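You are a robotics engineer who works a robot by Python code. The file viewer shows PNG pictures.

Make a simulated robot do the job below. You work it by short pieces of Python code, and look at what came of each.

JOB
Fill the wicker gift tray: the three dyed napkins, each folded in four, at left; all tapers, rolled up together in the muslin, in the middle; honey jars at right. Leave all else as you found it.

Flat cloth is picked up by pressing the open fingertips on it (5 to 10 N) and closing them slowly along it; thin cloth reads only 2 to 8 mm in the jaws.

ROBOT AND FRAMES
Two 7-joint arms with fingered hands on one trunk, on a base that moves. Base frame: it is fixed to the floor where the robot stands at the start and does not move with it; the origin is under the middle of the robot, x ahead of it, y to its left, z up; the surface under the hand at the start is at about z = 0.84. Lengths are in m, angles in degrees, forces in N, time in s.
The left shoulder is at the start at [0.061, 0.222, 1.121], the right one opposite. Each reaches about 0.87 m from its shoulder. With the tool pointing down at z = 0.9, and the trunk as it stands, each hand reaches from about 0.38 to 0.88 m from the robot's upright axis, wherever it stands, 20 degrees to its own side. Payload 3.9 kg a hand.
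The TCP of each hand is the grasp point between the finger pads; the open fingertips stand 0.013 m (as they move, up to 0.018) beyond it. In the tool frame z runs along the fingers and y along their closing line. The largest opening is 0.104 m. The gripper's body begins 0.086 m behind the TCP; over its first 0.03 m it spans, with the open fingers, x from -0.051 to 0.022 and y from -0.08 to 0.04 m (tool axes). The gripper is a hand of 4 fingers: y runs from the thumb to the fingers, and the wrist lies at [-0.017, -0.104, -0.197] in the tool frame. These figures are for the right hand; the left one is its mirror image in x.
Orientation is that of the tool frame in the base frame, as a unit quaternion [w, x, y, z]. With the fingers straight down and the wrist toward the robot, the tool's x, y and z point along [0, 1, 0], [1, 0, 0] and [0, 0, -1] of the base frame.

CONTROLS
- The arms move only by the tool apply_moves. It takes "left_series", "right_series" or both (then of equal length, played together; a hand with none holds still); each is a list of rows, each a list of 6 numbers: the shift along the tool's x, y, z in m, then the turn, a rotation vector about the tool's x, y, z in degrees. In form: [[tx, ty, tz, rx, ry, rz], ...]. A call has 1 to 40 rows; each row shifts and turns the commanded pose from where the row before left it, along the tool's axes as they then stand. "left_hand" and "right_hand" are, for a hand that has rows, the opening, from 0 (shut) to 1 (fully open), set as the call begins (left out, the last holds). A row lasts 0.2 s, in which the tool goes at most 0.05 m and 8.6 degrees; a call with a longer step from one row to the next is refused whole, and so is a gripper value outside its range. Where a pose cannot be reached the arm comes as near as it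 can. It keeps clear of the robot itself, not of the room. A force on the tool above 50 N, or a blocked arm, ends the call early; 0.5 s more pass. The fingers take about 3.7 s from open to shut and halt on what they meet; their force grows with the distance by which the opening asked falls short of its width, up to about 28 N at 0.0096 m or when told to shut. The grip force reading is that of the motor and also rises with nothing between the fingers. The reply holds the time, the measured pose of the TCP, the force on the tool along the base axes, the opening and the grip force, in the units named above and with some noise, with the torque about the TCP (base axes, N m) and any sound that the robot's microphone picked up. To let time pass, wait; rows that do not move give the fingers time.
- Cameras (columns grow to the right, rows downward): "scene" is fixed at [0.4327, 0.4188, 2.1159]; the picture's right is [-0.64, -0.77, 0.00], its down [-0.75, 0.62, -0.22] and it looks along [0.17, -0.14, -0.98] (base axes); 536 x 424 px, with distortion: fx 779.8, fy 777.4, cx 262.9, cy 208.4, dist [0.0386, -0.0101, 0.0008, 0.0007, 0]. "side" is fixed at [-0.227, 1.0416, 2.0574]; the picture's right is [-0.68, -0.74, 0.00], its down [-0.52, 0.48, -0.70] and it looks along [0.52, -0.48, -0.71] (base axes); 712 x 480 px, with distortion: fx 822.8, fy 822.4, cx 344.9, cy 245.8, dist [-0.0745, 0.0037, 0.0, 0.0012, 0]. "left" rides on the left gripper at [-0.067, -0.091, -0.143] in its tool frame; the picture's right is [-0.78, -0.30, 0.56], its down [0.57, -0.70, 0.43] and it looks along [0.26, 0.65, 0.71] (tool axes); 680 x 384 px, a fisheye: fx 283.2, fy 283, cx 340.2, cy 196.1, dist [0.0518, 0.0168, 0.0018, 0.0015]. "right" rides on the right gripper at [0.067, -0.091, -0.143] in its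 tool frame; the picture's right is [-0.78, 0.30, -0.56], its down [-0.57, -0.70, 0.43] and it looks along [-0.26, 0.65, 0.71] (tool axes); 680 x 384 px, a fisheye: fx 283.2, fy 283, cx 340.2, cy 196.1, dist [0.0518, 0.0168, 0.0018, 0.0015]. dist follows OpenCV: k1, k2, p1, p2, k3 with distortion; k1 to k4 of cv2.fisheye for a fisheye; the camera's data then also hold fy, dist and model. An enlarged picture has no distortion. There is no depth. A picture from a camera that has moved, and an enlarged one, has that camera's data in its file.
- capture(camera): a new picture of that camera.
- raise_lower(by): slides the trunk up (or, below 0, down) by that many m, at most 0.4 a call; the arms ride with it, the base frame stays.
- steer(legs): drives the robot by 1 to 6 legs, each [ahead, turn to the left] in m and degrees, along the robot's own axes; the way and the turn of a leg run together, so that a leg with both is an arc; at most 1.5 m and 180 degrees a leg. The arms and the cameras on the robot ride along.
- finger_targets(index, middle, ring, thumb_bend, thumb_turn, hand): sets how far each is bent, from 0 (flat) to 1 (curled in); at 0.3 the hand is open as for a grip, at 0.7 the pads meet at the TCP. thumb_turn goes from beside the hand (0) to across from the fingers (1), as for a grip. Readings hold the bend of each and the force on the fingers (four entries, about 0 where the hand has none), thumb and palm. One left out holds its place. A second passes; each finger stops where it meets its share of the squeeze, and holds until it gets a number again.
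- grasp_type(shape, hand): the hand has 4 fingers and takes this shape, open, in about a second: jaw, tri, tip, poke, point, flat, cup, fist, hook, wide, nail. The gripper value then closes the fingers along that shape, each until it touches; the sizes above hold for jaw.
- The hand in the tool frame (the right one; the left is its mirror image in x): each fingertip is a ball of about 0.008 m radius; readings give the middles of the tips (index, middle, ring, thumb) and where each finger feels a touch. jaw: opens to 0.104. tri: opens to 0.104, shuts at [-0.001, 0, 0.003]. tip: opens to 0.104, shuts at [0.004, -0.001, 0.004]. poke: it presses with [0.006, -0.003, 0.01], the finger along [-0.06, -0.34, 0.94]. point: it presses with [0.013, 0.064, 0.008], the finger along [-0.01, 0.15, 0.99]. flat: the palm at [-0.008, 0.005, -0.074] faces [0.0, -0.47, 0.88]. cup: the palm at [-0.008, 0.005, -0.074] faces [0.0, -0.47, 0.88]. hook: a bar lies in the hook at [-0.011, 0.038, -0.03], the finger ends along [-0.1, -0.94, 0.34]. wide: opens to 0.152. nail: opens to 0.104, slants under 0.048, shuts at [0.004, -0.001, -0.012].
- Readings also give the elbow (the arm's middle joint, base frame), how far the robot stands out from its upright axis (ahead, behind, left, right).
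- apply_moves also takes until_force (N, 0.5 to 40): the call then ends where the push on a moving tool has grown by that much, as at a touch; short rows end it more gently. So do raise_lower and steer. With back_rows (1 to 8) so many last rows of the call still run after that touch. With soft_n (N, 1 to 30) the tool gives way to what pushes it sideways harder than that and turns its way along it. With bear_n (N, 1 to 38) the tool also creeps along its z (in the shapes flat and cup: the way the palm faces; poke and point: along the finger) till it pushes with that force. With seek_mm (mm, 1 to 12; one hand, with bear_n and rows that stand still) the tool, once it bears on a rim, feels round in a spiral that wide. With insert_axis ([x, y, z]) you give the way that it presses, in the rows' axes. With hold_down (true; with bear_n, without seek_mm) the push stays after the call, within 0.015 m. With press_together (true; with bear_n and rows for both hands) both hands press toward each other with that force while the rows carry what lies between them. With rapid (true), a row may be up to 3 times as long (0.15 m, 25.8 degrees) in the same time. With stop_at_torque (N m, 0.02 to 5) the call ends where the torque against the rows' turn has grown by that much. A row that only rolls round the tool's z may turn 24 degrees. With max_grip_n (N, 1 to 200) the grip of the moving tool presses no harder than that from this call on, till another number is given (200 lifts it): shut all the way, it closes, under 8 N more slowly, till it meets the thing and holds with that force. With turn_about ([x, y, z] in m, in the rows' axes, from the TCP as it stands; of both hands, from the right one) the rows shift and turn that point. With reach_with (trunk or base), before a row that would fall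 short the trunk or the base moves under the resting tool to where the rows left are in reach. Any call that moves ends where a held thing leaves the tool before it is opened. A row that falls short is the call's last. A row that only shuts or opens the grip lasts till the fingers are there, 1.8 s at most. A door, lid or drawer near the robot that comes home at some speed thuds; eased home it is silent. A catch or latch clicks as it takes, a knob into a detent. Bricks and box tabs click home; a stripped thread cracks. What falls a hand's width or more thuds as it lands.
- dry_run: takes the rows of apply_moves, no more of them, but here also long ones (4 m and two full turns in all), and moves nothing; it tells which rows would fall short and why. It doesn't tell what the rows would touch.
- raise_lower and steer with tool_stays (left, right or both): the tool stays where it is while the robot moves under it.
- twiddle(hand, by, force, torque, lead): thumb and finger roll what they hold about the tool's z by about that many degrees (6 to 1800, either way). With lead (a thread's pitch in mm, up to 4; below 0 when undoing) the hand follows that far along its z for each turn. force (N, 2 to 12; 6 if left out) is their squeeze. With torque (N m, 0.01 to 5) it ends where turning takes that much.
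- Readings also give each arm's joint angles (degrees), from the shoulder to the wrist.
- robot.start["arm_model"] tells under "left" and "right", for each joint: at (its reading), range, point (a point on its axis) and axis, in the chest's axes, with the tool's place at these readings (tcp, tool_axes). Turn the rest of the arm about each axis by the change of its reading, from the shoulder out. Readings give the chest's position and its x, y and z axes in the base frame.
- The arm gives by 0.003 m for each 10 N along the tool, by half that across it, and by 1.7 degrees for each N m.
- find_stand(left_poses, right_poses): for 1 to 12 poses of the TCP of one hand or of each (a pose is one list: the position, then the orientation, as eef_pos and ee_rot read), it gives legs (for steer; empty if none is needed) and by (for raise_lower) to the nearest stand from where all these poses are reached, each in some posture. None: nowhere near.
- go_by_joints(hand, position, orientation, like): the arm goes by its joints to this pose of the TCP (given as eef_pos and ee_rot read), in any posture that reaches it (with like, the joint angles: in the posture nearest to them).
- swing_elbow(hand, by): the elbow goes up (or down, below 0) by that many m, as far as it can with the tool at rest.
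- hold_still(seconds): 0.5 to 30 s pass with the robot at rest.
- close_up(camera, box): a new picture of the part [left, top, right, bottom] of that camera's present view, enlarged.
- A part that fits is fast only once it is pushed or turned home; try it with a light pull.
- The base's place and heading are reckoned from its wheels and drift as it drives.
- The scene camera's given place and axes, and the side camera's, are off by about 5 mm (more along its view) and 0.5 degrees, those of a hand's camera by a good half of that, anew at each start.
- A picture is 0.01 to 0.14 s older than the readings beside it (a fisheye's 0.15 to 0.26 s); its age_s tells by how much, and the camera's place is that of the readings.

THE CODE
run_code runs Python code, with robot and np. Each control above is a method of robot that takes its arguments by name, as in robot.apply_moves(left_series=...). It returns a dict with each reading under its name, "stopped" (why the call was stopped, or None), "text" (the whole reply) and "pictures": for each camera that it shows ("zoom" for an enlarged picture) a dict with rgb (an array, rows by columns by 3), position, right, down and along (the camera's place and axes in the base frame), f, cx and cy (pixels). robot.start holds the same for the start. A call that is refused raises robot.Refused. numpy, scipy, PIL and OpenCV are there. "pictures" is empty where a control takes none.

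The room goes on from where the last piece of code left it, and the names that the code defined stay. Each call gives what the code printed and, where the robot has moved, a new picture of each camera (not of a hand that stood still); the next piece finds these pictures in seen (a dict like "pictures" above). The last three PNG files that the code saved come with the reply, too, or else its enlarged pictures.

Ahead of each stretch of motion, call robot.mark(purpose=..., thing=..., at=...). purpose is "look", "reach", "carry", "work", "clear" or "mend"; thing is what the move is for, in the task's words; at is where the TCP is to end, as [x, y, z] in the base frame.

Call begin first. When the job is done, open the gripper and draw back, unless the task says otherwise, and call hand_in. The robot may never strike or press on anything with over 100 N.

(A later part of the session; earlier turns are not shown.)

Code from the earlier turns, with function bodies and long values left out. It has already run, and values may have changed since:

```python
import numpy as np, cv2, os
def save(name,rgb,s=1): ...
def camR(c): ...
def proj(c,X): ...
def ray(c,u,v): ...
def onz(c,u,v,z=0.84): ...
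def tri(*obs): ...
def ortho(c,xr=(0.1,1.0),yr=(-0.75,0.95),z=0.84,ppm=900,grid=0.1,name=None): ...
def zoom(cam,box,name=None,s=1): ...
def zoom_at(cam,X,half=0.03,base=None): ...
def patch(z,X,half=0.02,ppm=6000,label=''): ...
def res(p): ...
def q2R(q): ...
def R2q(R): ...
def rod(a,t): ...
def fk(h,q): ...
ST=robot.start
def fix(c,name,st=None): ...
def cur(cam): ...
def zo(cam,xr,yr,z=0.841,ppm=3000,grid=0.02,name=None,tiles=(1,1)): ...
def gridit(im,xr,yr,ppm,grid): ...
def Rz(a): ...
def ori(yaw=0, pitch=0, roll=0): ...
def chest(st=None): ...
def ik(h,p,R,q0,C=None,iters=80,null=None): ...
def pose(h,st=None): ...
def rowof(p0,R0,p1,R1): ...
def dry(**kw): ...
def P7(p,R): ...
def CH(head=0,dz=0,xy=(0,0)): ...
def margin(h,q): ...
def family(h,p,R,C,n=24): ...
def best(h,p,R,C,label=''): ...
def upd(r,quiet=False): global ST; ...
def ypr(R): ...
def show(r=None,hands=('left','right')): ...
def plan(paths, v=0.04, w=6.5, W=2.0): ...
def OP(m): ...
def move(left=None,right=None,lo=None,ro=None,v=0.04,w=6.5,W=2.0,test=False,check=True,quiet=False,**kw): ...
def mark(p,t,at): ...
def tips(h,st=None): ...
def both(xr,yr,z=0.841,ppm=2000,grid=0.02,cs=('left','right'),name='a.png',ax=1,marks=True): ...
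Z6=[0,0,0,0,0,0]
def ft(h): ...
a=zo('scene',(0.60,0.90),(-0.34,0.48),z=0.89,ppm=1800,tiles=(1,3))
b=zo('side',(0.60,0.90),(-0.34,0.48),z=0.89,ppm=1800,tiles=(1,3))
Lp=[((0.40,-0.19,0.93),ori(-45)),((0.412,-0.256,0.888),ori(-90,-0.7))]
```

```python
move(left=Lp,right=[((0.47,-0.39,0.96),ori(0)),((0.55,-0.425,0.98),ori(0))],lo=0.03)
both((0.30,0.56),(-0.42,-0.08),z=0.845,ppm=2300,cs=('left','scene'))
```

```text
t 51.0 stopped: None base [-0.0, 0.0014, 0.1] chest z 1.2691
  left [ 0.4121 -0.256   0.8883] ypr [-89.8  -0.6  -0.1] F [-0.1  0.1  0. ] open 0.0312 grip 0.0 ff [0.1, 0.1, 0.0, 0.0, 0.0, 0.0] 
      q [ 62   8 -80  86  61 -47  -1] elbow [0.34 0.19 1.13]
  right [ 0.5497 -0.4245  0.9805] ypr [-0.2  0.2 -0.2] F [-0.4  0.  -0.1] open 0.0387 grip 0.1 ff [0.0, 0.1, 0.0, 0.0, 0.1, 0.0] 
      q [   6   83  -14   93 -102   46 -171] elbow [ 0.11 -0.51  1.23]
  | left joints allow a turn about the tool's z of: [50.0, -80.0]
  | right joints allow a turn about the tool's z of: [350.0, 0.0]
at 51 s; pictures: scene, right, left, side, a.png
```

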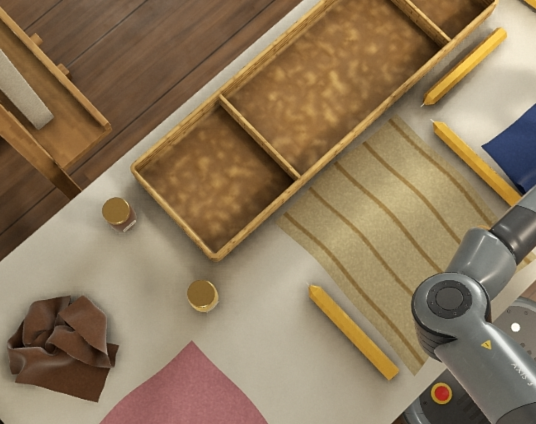

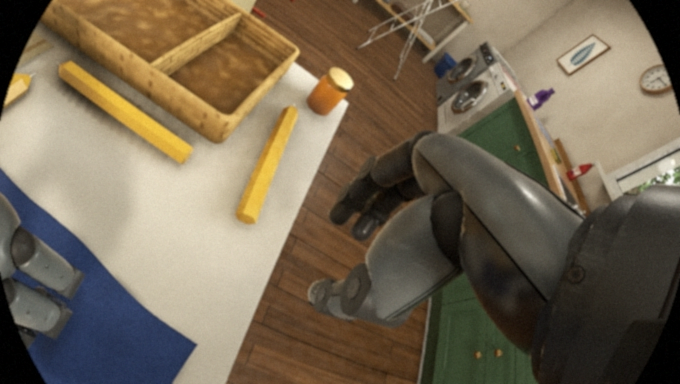

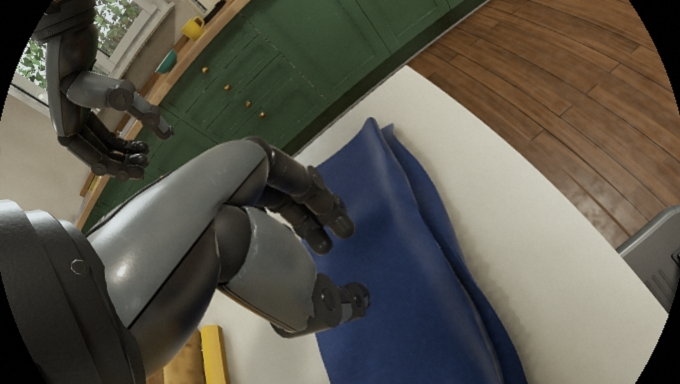

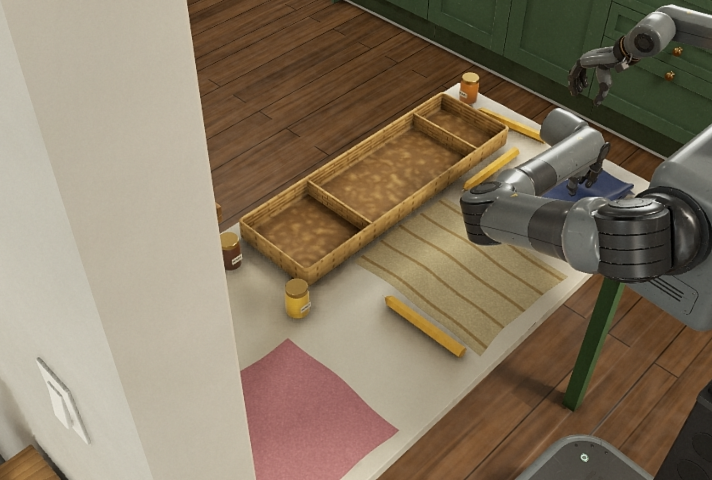

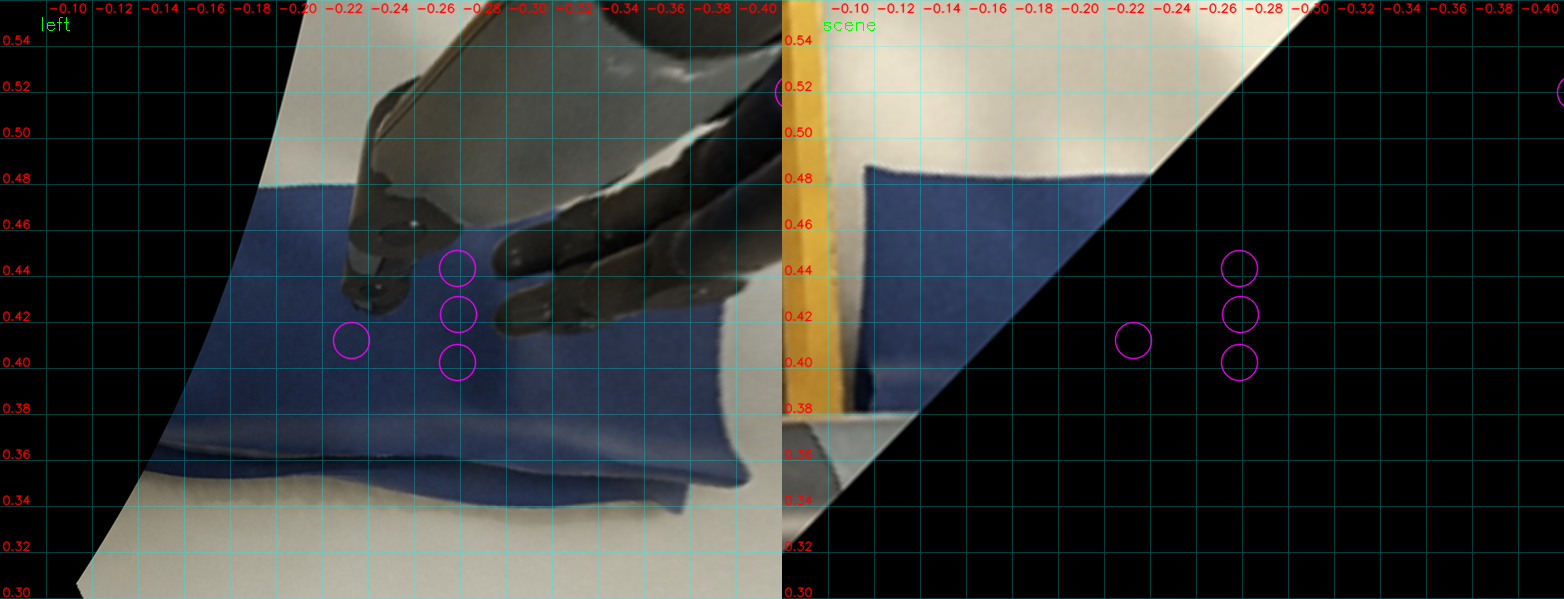

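```python
move(left=[((0.410,-0.255,0.862),ori(-94,-0.5))],v=0.015,quiet=True)
mark('work','blue napkin',(0.410,-0.255,0.856))
r=upd(robot.apply_moves(left_series=[Z6]*6,bear_n=8)); ft('left'); print(ST['left_fingertips'])
```

```text
t 53.7 stopped: None base [-0.0, 0.0014, 0.1] chest z 1.2691
  left [ 0.4095 -0.2566  0.8545] ypr [-94.1  -1.    0. ] F [ 0.6 -0.1 10.2] open 0.0279 grip 0.0 ff [0.0, 0.1, 0.0, 0.0, 2.5, 0.0] 
      q [ 60   6 -81  80  65 -43 -10] elbow [0.33 0.18 1.12]
  right [ 0.5492 -0.4241  0.9812] ypr [-0.2 -0.  -0.3] F [-0.4 -0.1  0.2] open 0.0387 grip 0.2 ff [0.0, 0.0, 0.0, 0.1, 0.0, 0.1] 
      q [   6   83  -14   93 -103   46 -171] elbow [ 0.11 -0.51  1.23]
  | left joints allow a turn about the tool's z of: [40.0, -80.0]
left F [ 0.6 -0.1 10.2] T [-0.01  0.03  0.04] cop(tool x,y) [-0.0028  0.0012] touch [None, None, None, [-0.0038, -0.0262, 0.0134]] [0.0, 0.1, 0.0, 0.0, 2.5, 0.0]
[[-0.0101, 0.022, 0.0039], [0.0104, 0.0222, 0.0035], [0.0312, 0.0232, -0.0002], [-0.0002, -0.023, 0.0033]]
at 54 s; pictures: scene, left, side
```

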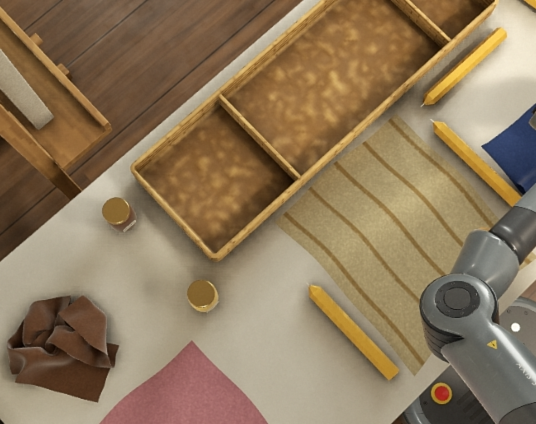

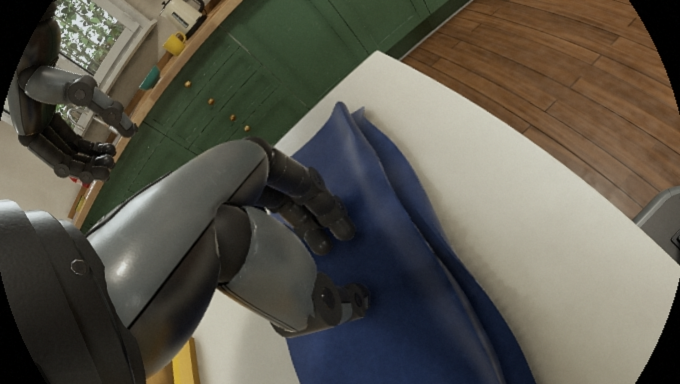

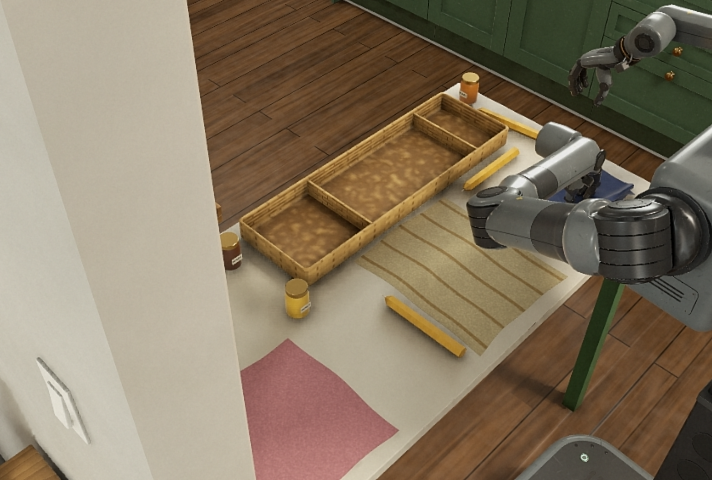

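```python
r=upd(robot.apply_moves(left_series=[Z6]*7,left_hand=0,bear_n=8)); ft('left'); print(ST['left_fingertips'])
both((0.30,0.56),(-0.42,-0.08),z=0.845,ppm=2300,cs=('left','right'))
zoom('left',[280,180,480,380],'b.png');zoom('scene',[470,90,536,210],'c.png',2)
```

```text
t 56.9 stopped: None base [-0.0, 0.0014, 0.1] chest z 1.269
  left [ 0.4092 -0.2562  0.8546] ypr [-94.2  -0.8   0. ] F [-0.9  0.7  8.1] open 0.0 grip 27.7 ff [0.0, 0.0, 0.0, 0.0, 0.0, 0.0] 
      q [ 60   6 -81  80  65 -44 -10] elbow [0.33 0.18 1.12]
  right [ 0.5492 -0.4241  0.9814] ypr [-0.2 -0.  -0.3] F [-0.4  0.   0.3] open 0.0387 grip 0.0 ff [0.0, 0.1, 0.0, 0.0, 0.1, 0.0] 
      q [   6   83  -14   93 -103   46 -171] elbow [ 0.11 -0.51  1.23]
  | left joints allow a turn about the tool's z of: [40.0, -80.0]
left F [-0.9  0.7  8.1] T [0.   0.   0.01] cop(tool x,y) [ 0. -0.] touch None [0.0, 0.0, 0.0, 0.0, 0.0, 0.0]
[[-0.0075, 0.0047, 0.0043], [0.0115, 0.0053, 0.0048], [0.0298, -0.0002, -0.0002], [0.0007, -0.008, 0.0031]]
at 57 s; pictures: scene, left, side, a.png, b.png, c.png
```

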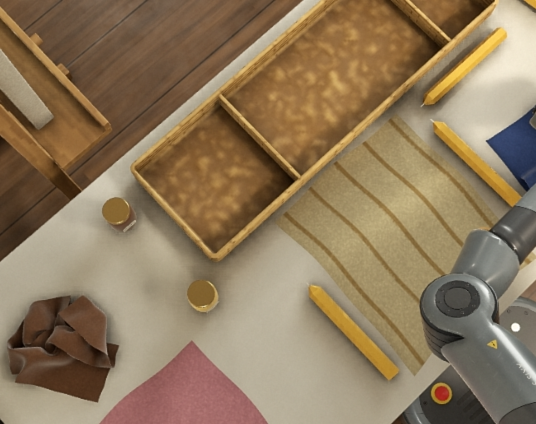

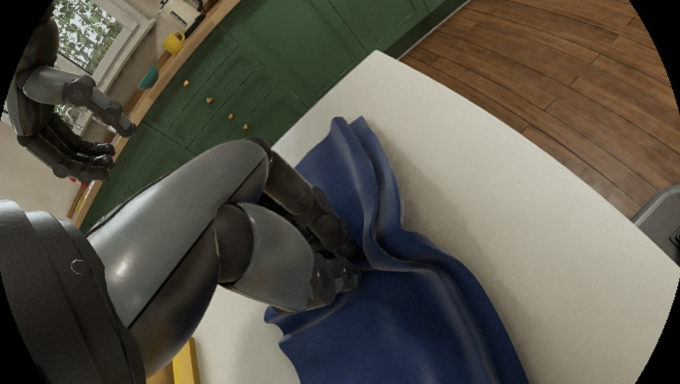

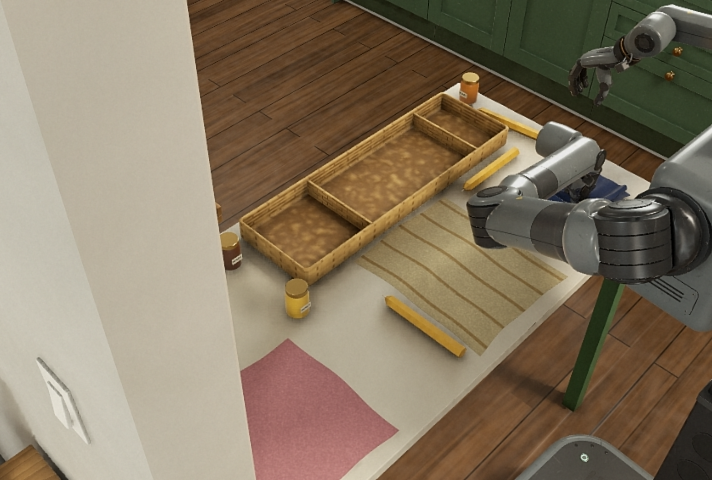

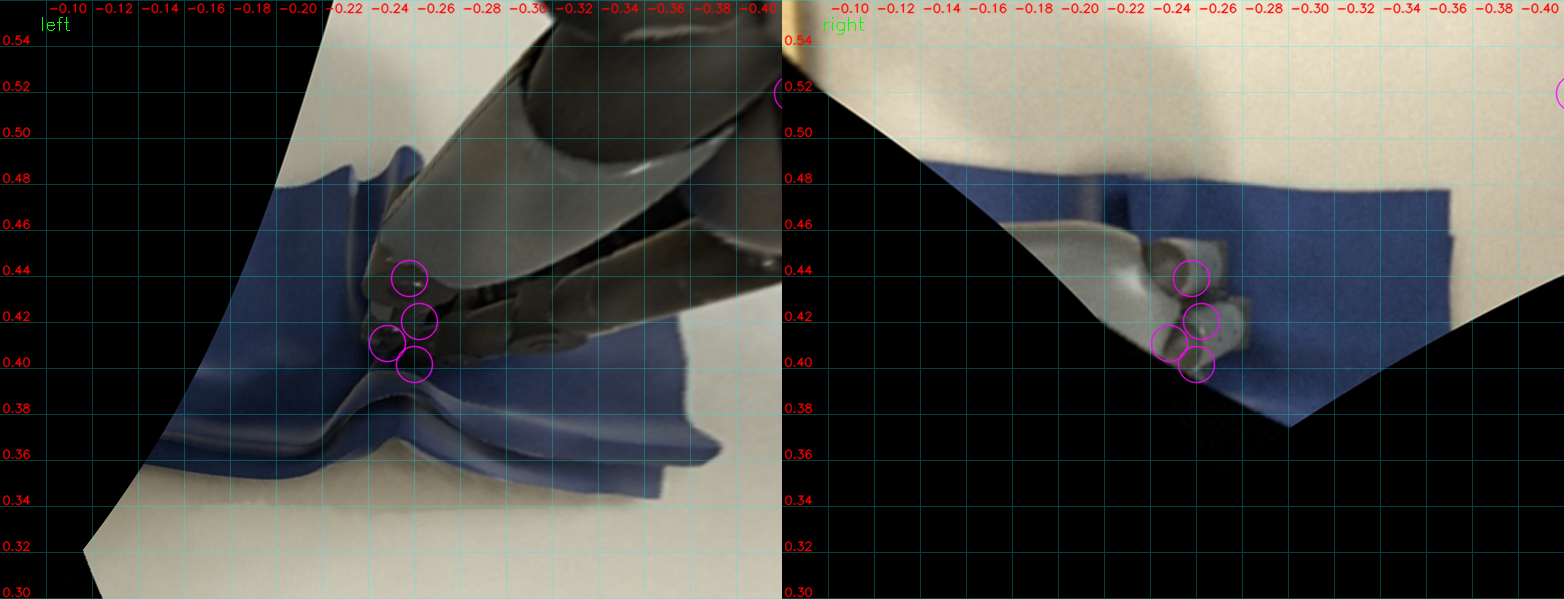

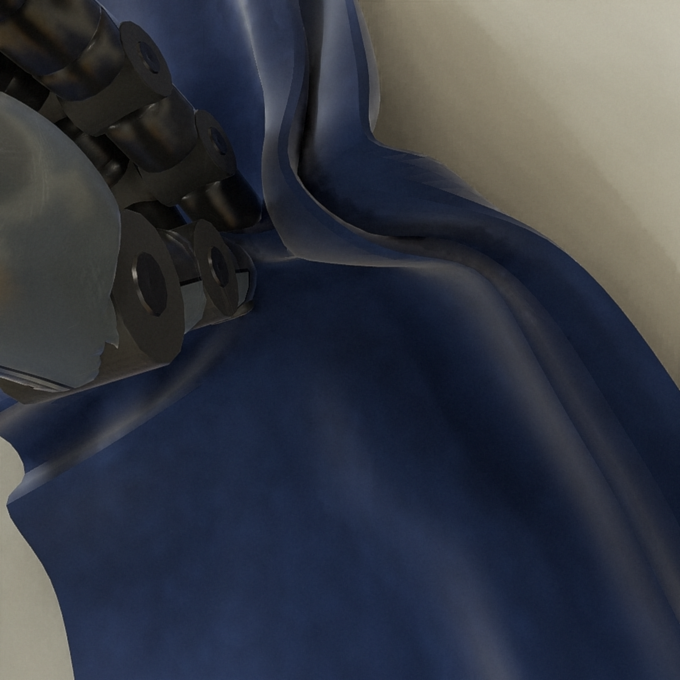

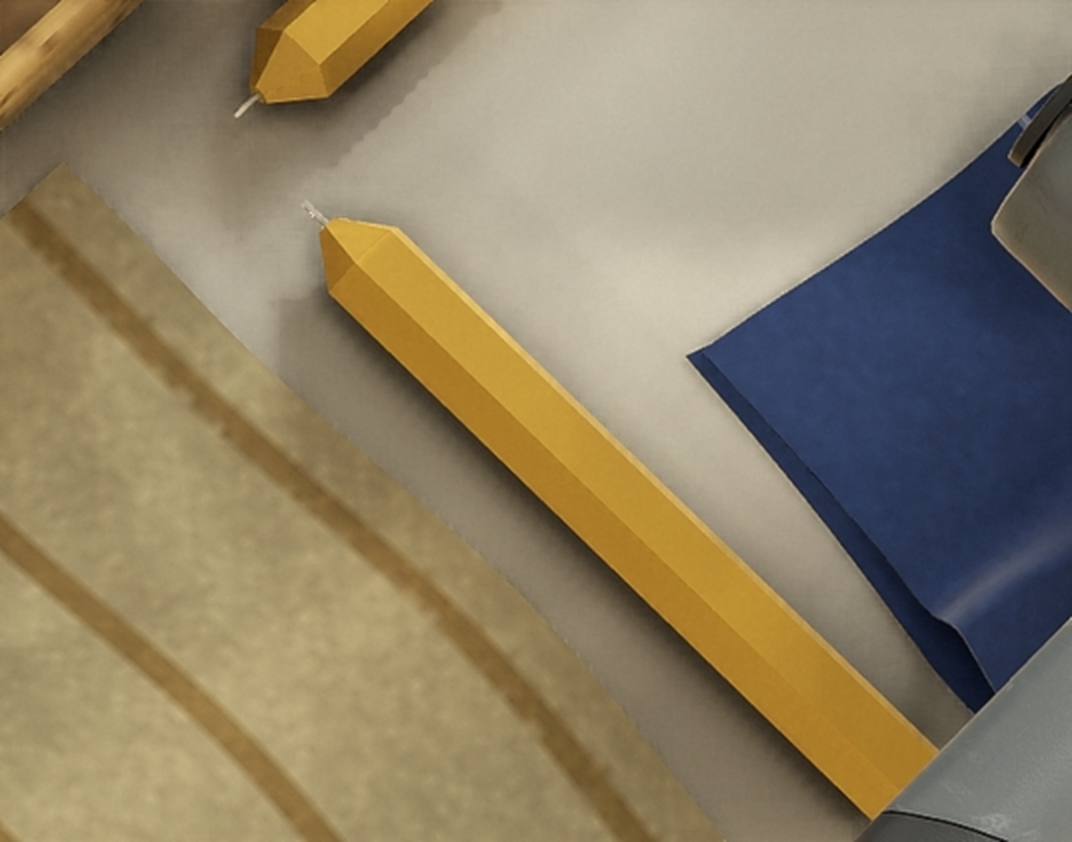

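```python
move(left=[((0.410,-0.255,0.915),ori(-94,-0.5))],v=0.018); print(ST['left_fingertips'])
zoom('left',[240,120,560,384],'b.png');zoom('right',[0,140,200,384],'c.png')
```

```text
t 58.6 stopped: None base [-0.0, 0.0014, 0.1] chest z 1.2691
  left [ 0.411  -0.2549  0.9109] ypr [-94.2  -0.5   0. ] F [0.  0.2 0. ] open 0.0 grip 28.1 ff [0.0, 0.1, 0.0, 0.0, 0.0, 0.0] 
      q [ 64   9 -77  88  66 -49  -6] elbow [0.34 0.19 1.14]
  | left joints allow a turn about the tool's z of: [50.0, -90.0]
[[-0.0075, 0.0047, 0.0043], [0.0115, 0.0053, 0.0048], [0.0298, -0.0002, -0.0002], [0.0014, -0.0072, 0.0031]]
at 59 s; pictures: scene, left, side, b.png, c.png
```

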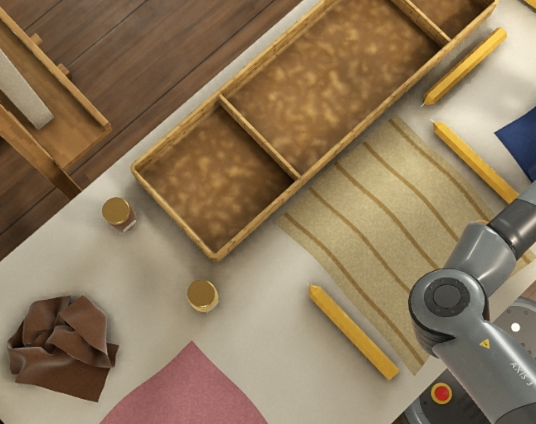

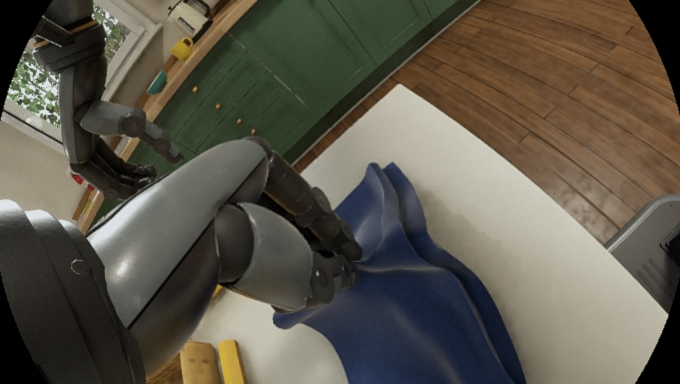

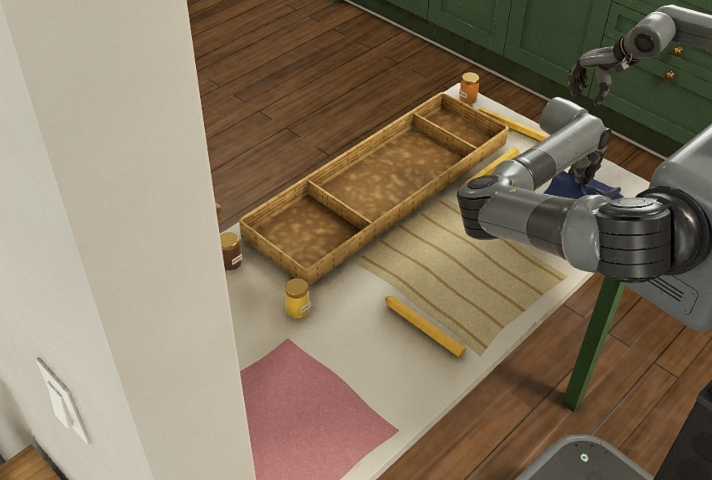

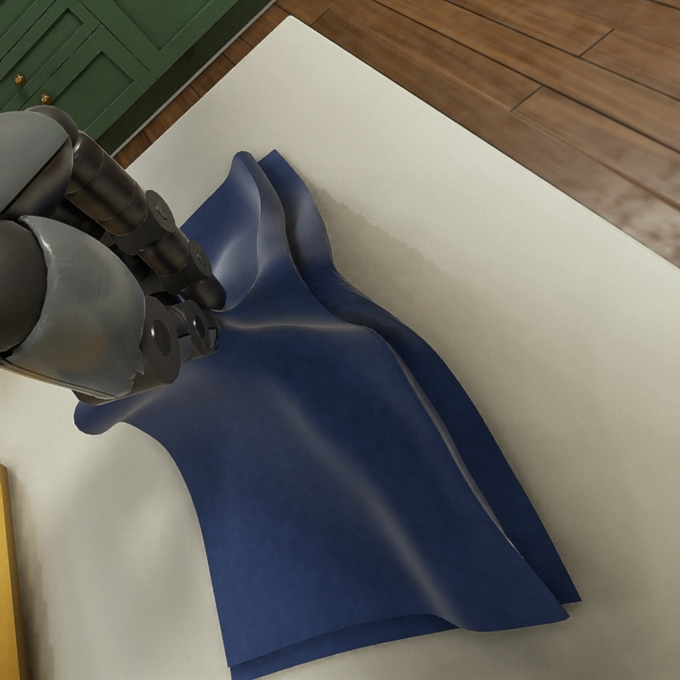

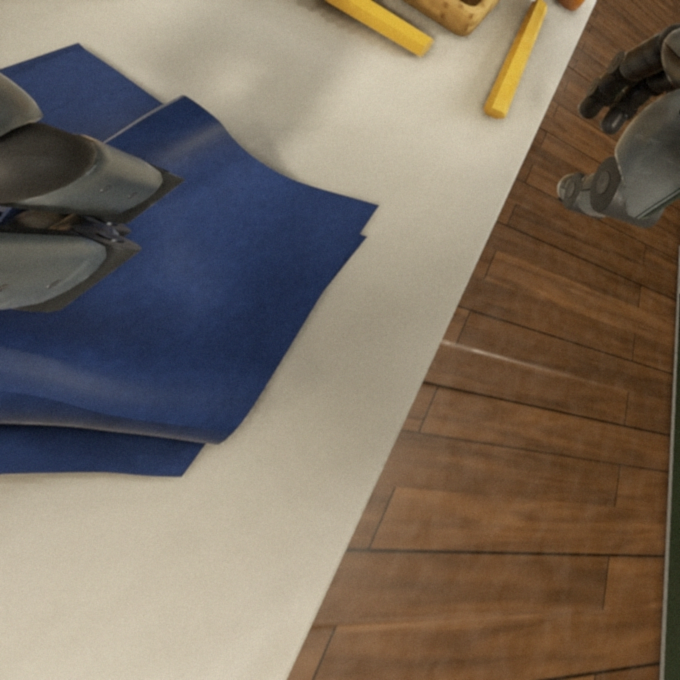

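```python
mark('carry','blue napkin',(0.68,0.262,0.885))
move(left=[((0.415,-0.25,0.98),ori(-94,0),0.022),((0.45,-0.21,1.03),ori(-85,0),0.025)]); print(ST['left_fingertips'])
zoom('left',[240,150,520,384],'b.png');zoom('right',[0,60,200,300],'c.png')
```

```text
t 60.8 stopped: None base [-0.0, 0.0014, 0.1] chest z 1.2693
  left [ 0.4493 -0.2099  1.0304] ypr [-84.8   0.1   0.1] F [-0.3  0.2 -0.2] open 0.0 grip 27.9 ff [0.0, 0.1, 0.0, 0.0, 0.0, 0.0] 
      q [ 70  20 -67 101  69 -60   6] elbow [0.36 0.23 1.19]
  | left joints allow a turn about the tool's z of: [80.0, -140.0]
[[-0.0075, 0.0047, 0.0043], [0.0115, 0.0053, 0.0048], [0.0298, -0.0002, -0.0002], [0.0014, -0.0072, 0.0031]]
at 62 s; pictures: scene, left, side, b.png, c.png
```

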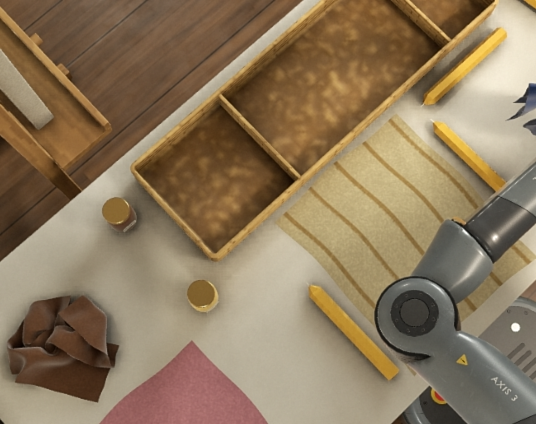

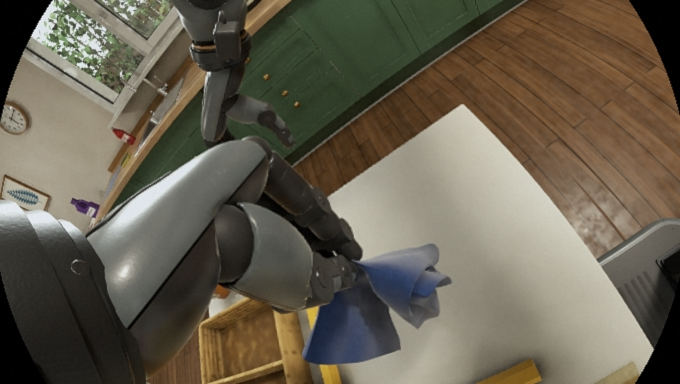

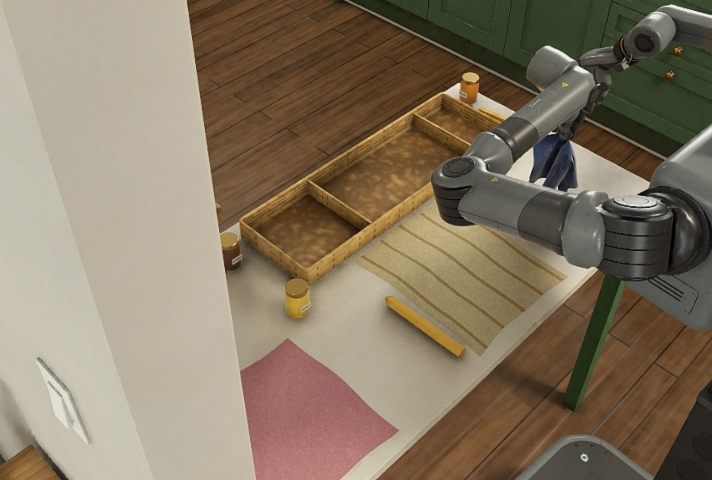

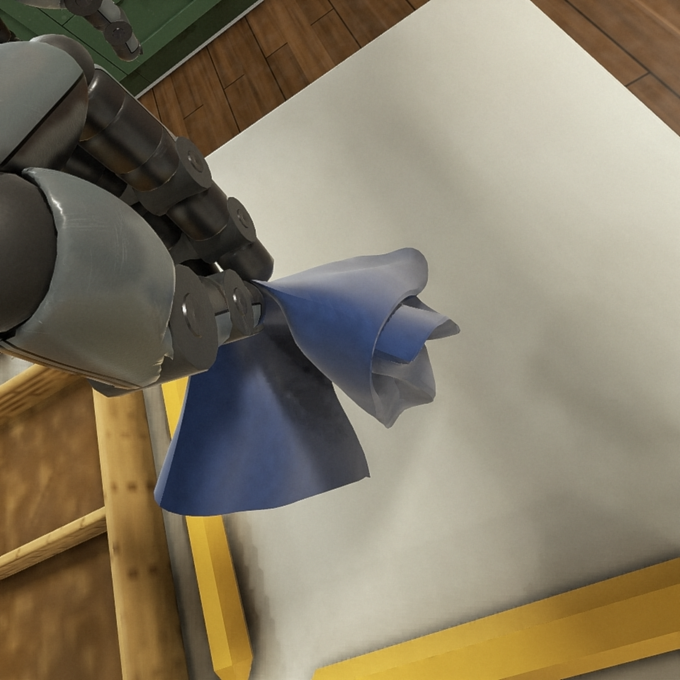

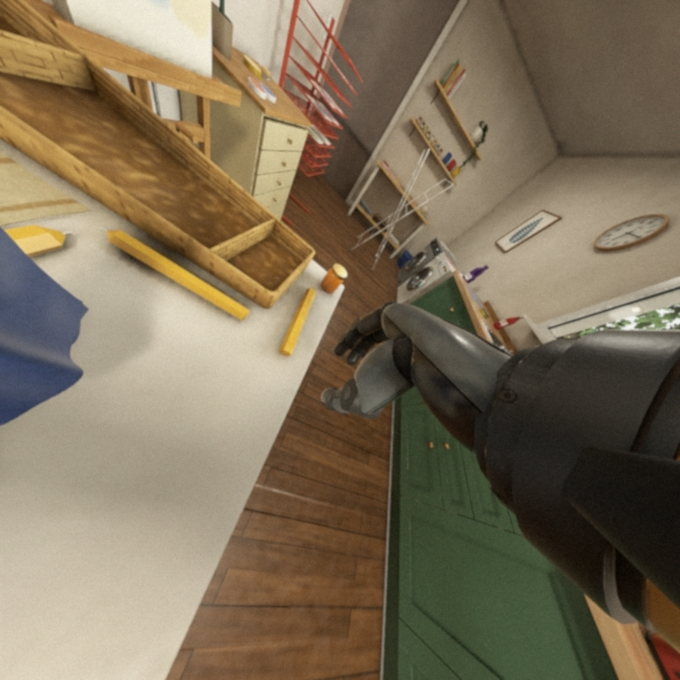

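```python
zoom('side',[500,110,610,210],'a.png',1.5);zoom('scene',[470,50,536,160],'b.png',1.5); zoom('right',[0,90,90,260],'c.png')
```

```text
at 67 s; pictures: a.png, b.png, c.png
```

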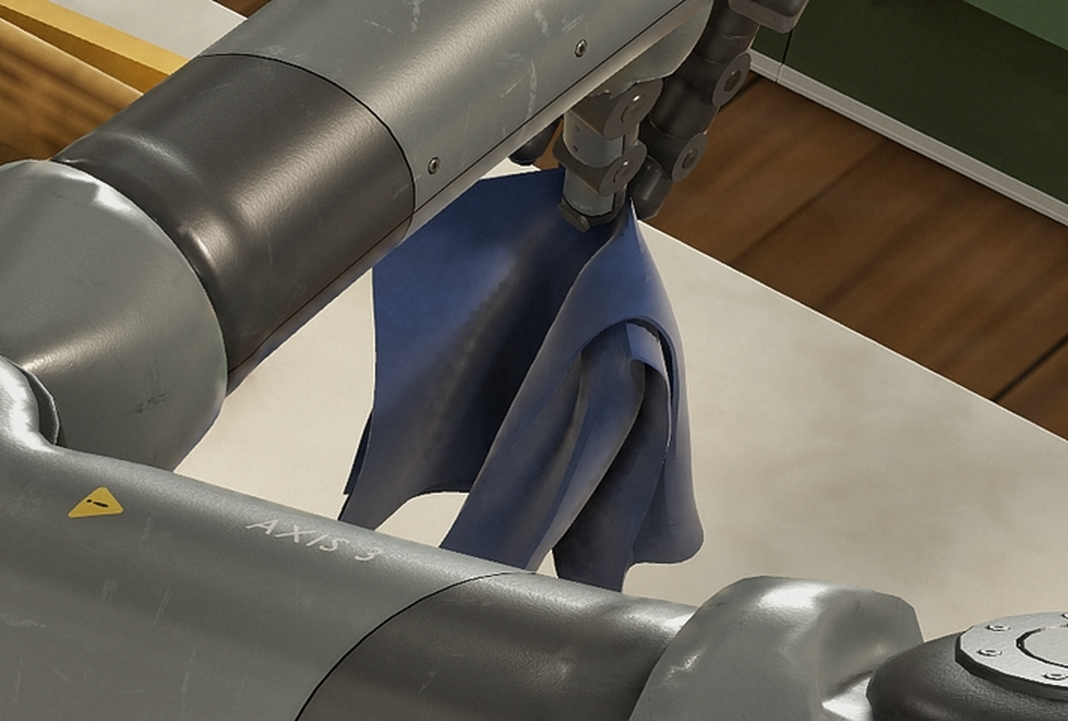

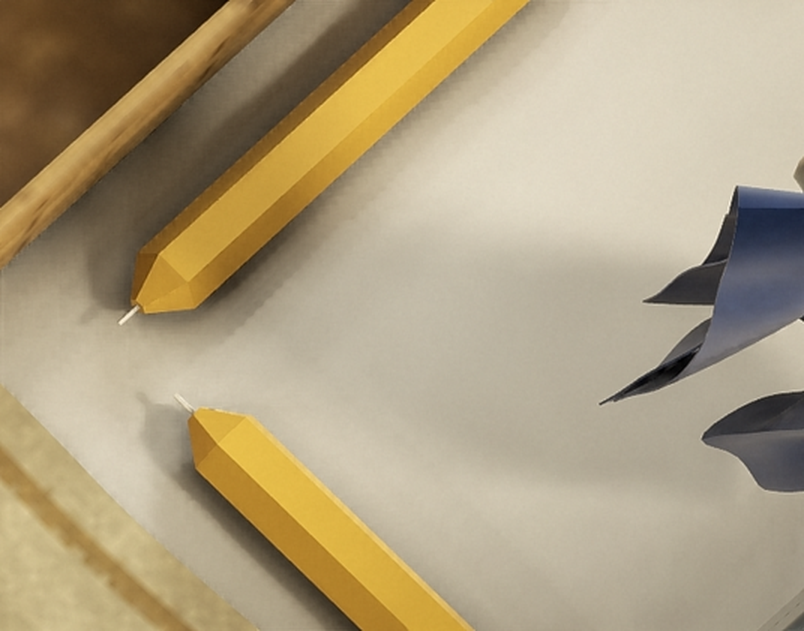

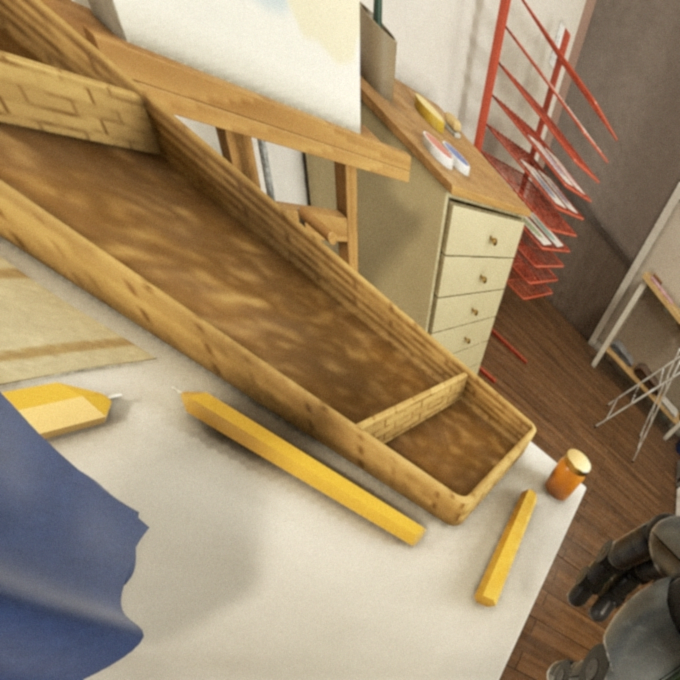

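```python
Lp=[((0.51,0.0,1.055),ori(-45)),((0.575,0.22,1.04),ori(0)),((0.62,0.259,1.0),ori(2.5),0.025),((0.67,0.261,0.94),ori(2.5),0.02),((0.73,0.263,0.912),ori(2.5),0.02),((0.797,0.266,0.89),ori(2.5),0.02)]
move(left=Lp,test=True)
move(left=Lp[:5],test=True)
```

```text
29 rows; every row is in reach
26 rows; every row is in reach
at 71 s; pictures: scene, side
```

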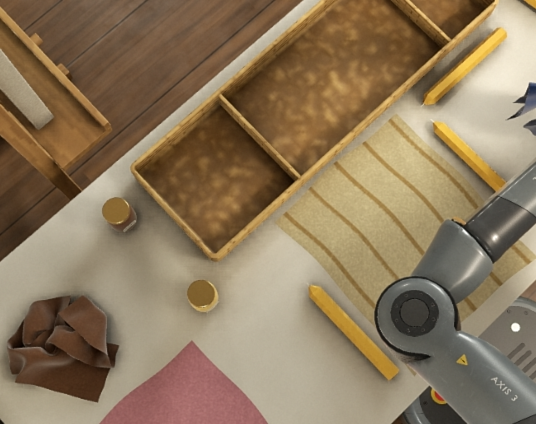

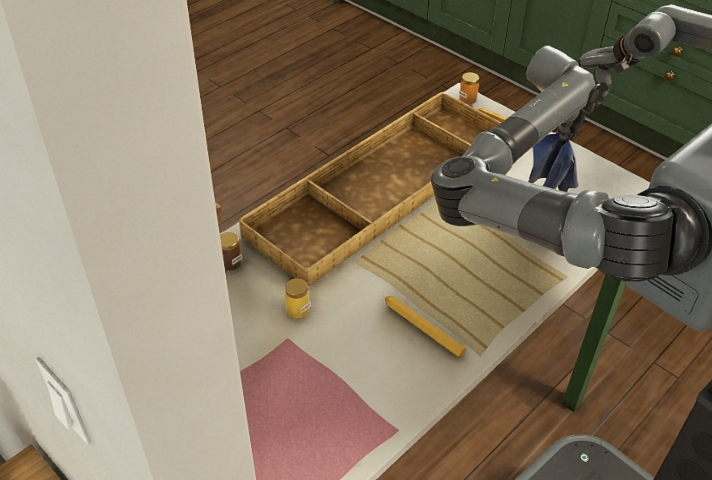

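```python
Lp=[((0.51,0.0,1.055),ori(-45)),((0.575,0.22,1.04),ori(0)),((0.62,0.257,1.005),ori(2.5),0.025),((0.675,0.259,0.955),ori(2.5),0.02),((0.735,0.262,0.918),ori(2.5),0.02)]
move(left=Lp)
zoom('side',[250,150,420,300],'a.png',1.5); zoom('left',[240,150,520,384],'b.png'); zoom('scene',[130,90,320,280],'c.png',1.7)
```

```text
t 80.5 stopped: None base [-0.0, 0.0014, 0.1] chest z 1.269
  left [0.7338 0.263  0.9178] ypr [2.6 0.4 0.3] F [-0.4  0.2  0.1] open 0.0 grip 27.9 ff [0.0, 0.0, 0.0, 0.1, 0.0, 0.0] 
      q [ 50  47 -58  73  44 -51  46] elbow [0.3  0.38 1.16]
  | left joints allow a turn about the tool's z of: [60.0, -80.0]
at 81 s; pictures: scene, left, side, a.png, b.png, c.png
```

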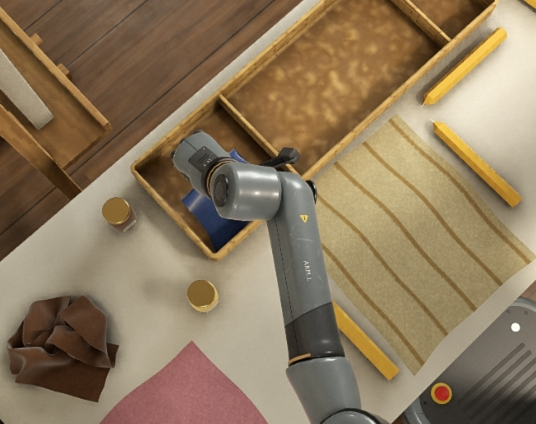

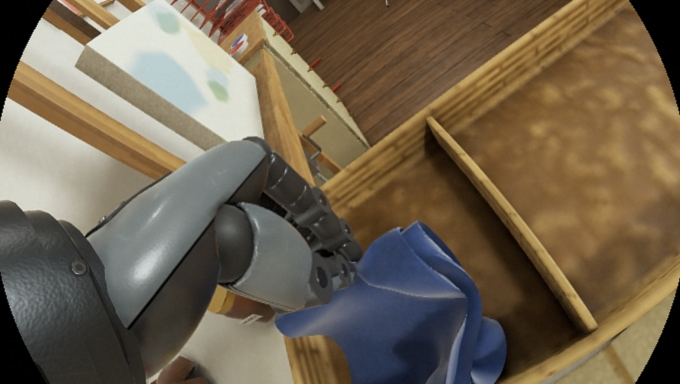

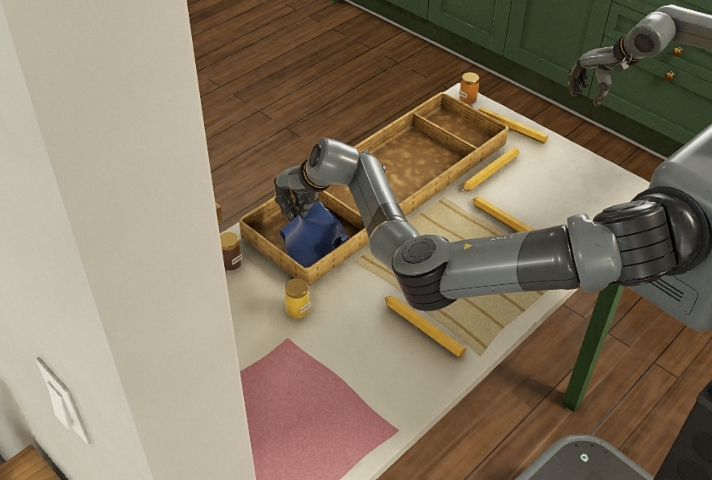

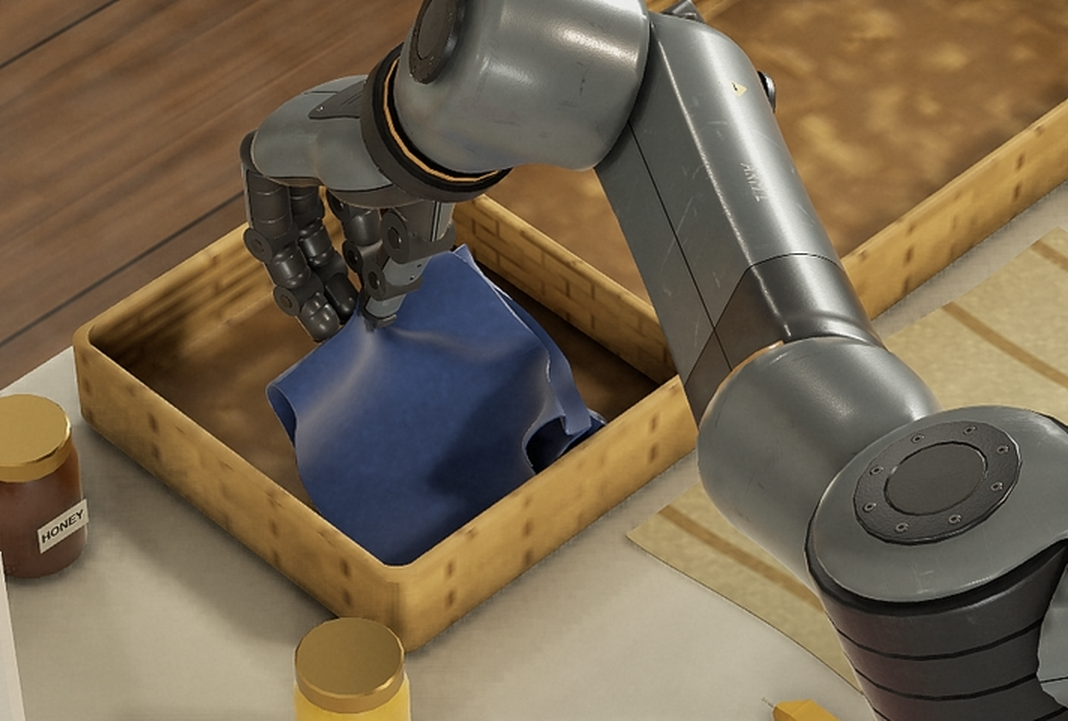

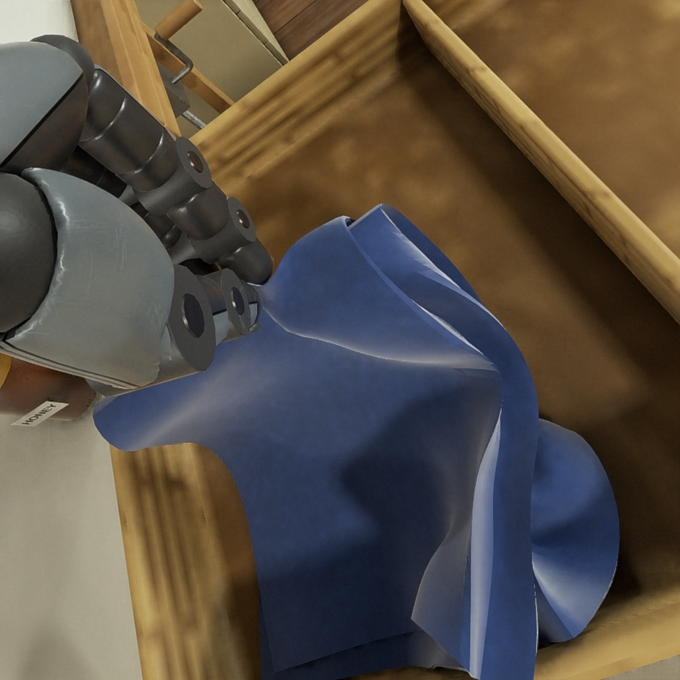

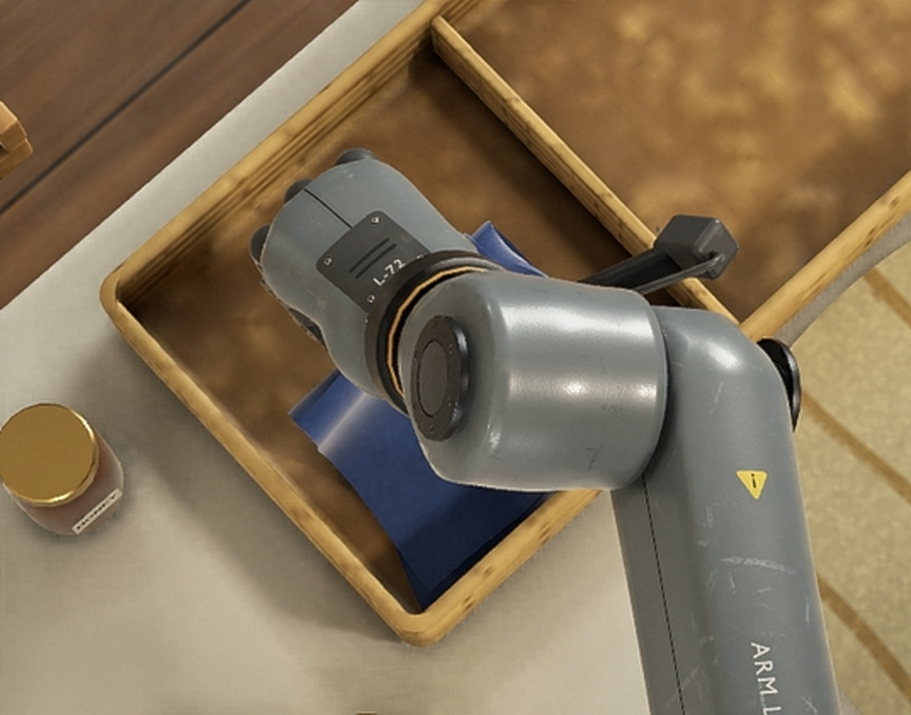

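```python
move(left=[((0.765,0.260,0.888),ori(2.5)),((0.787,0.259,0.873),ori(2.5))],v=0.015)
zoom('side',[230,150,400,300],'a.png',1.5); zoom('left',[240,150,560,384],'b.png'); zoom('scene',[120,80,320,280],'c.png',1.7)
```

```text
t 82.5 stopped: None base [-0.0, 0.0014, 0.1] chest z 1.269
  left [0.7866 0.2585 0.8726] ypr [ 2.4 -0.4 -0.3] F [-0.1  0.4  0.2] open 0.0 grip 27.8 ff [0.0, 0.0, 0.1, 0.0, 0.0, 0.0] 
      q [ 58  30 -61  40  51 -39  33] elbow [0.34 0.3  1.16]
  | left joints allow a turn about the tool's z of: [10.0, -30.0]
at 83 s; pictures: scene, left, side, a.png, b.png, c.png
```

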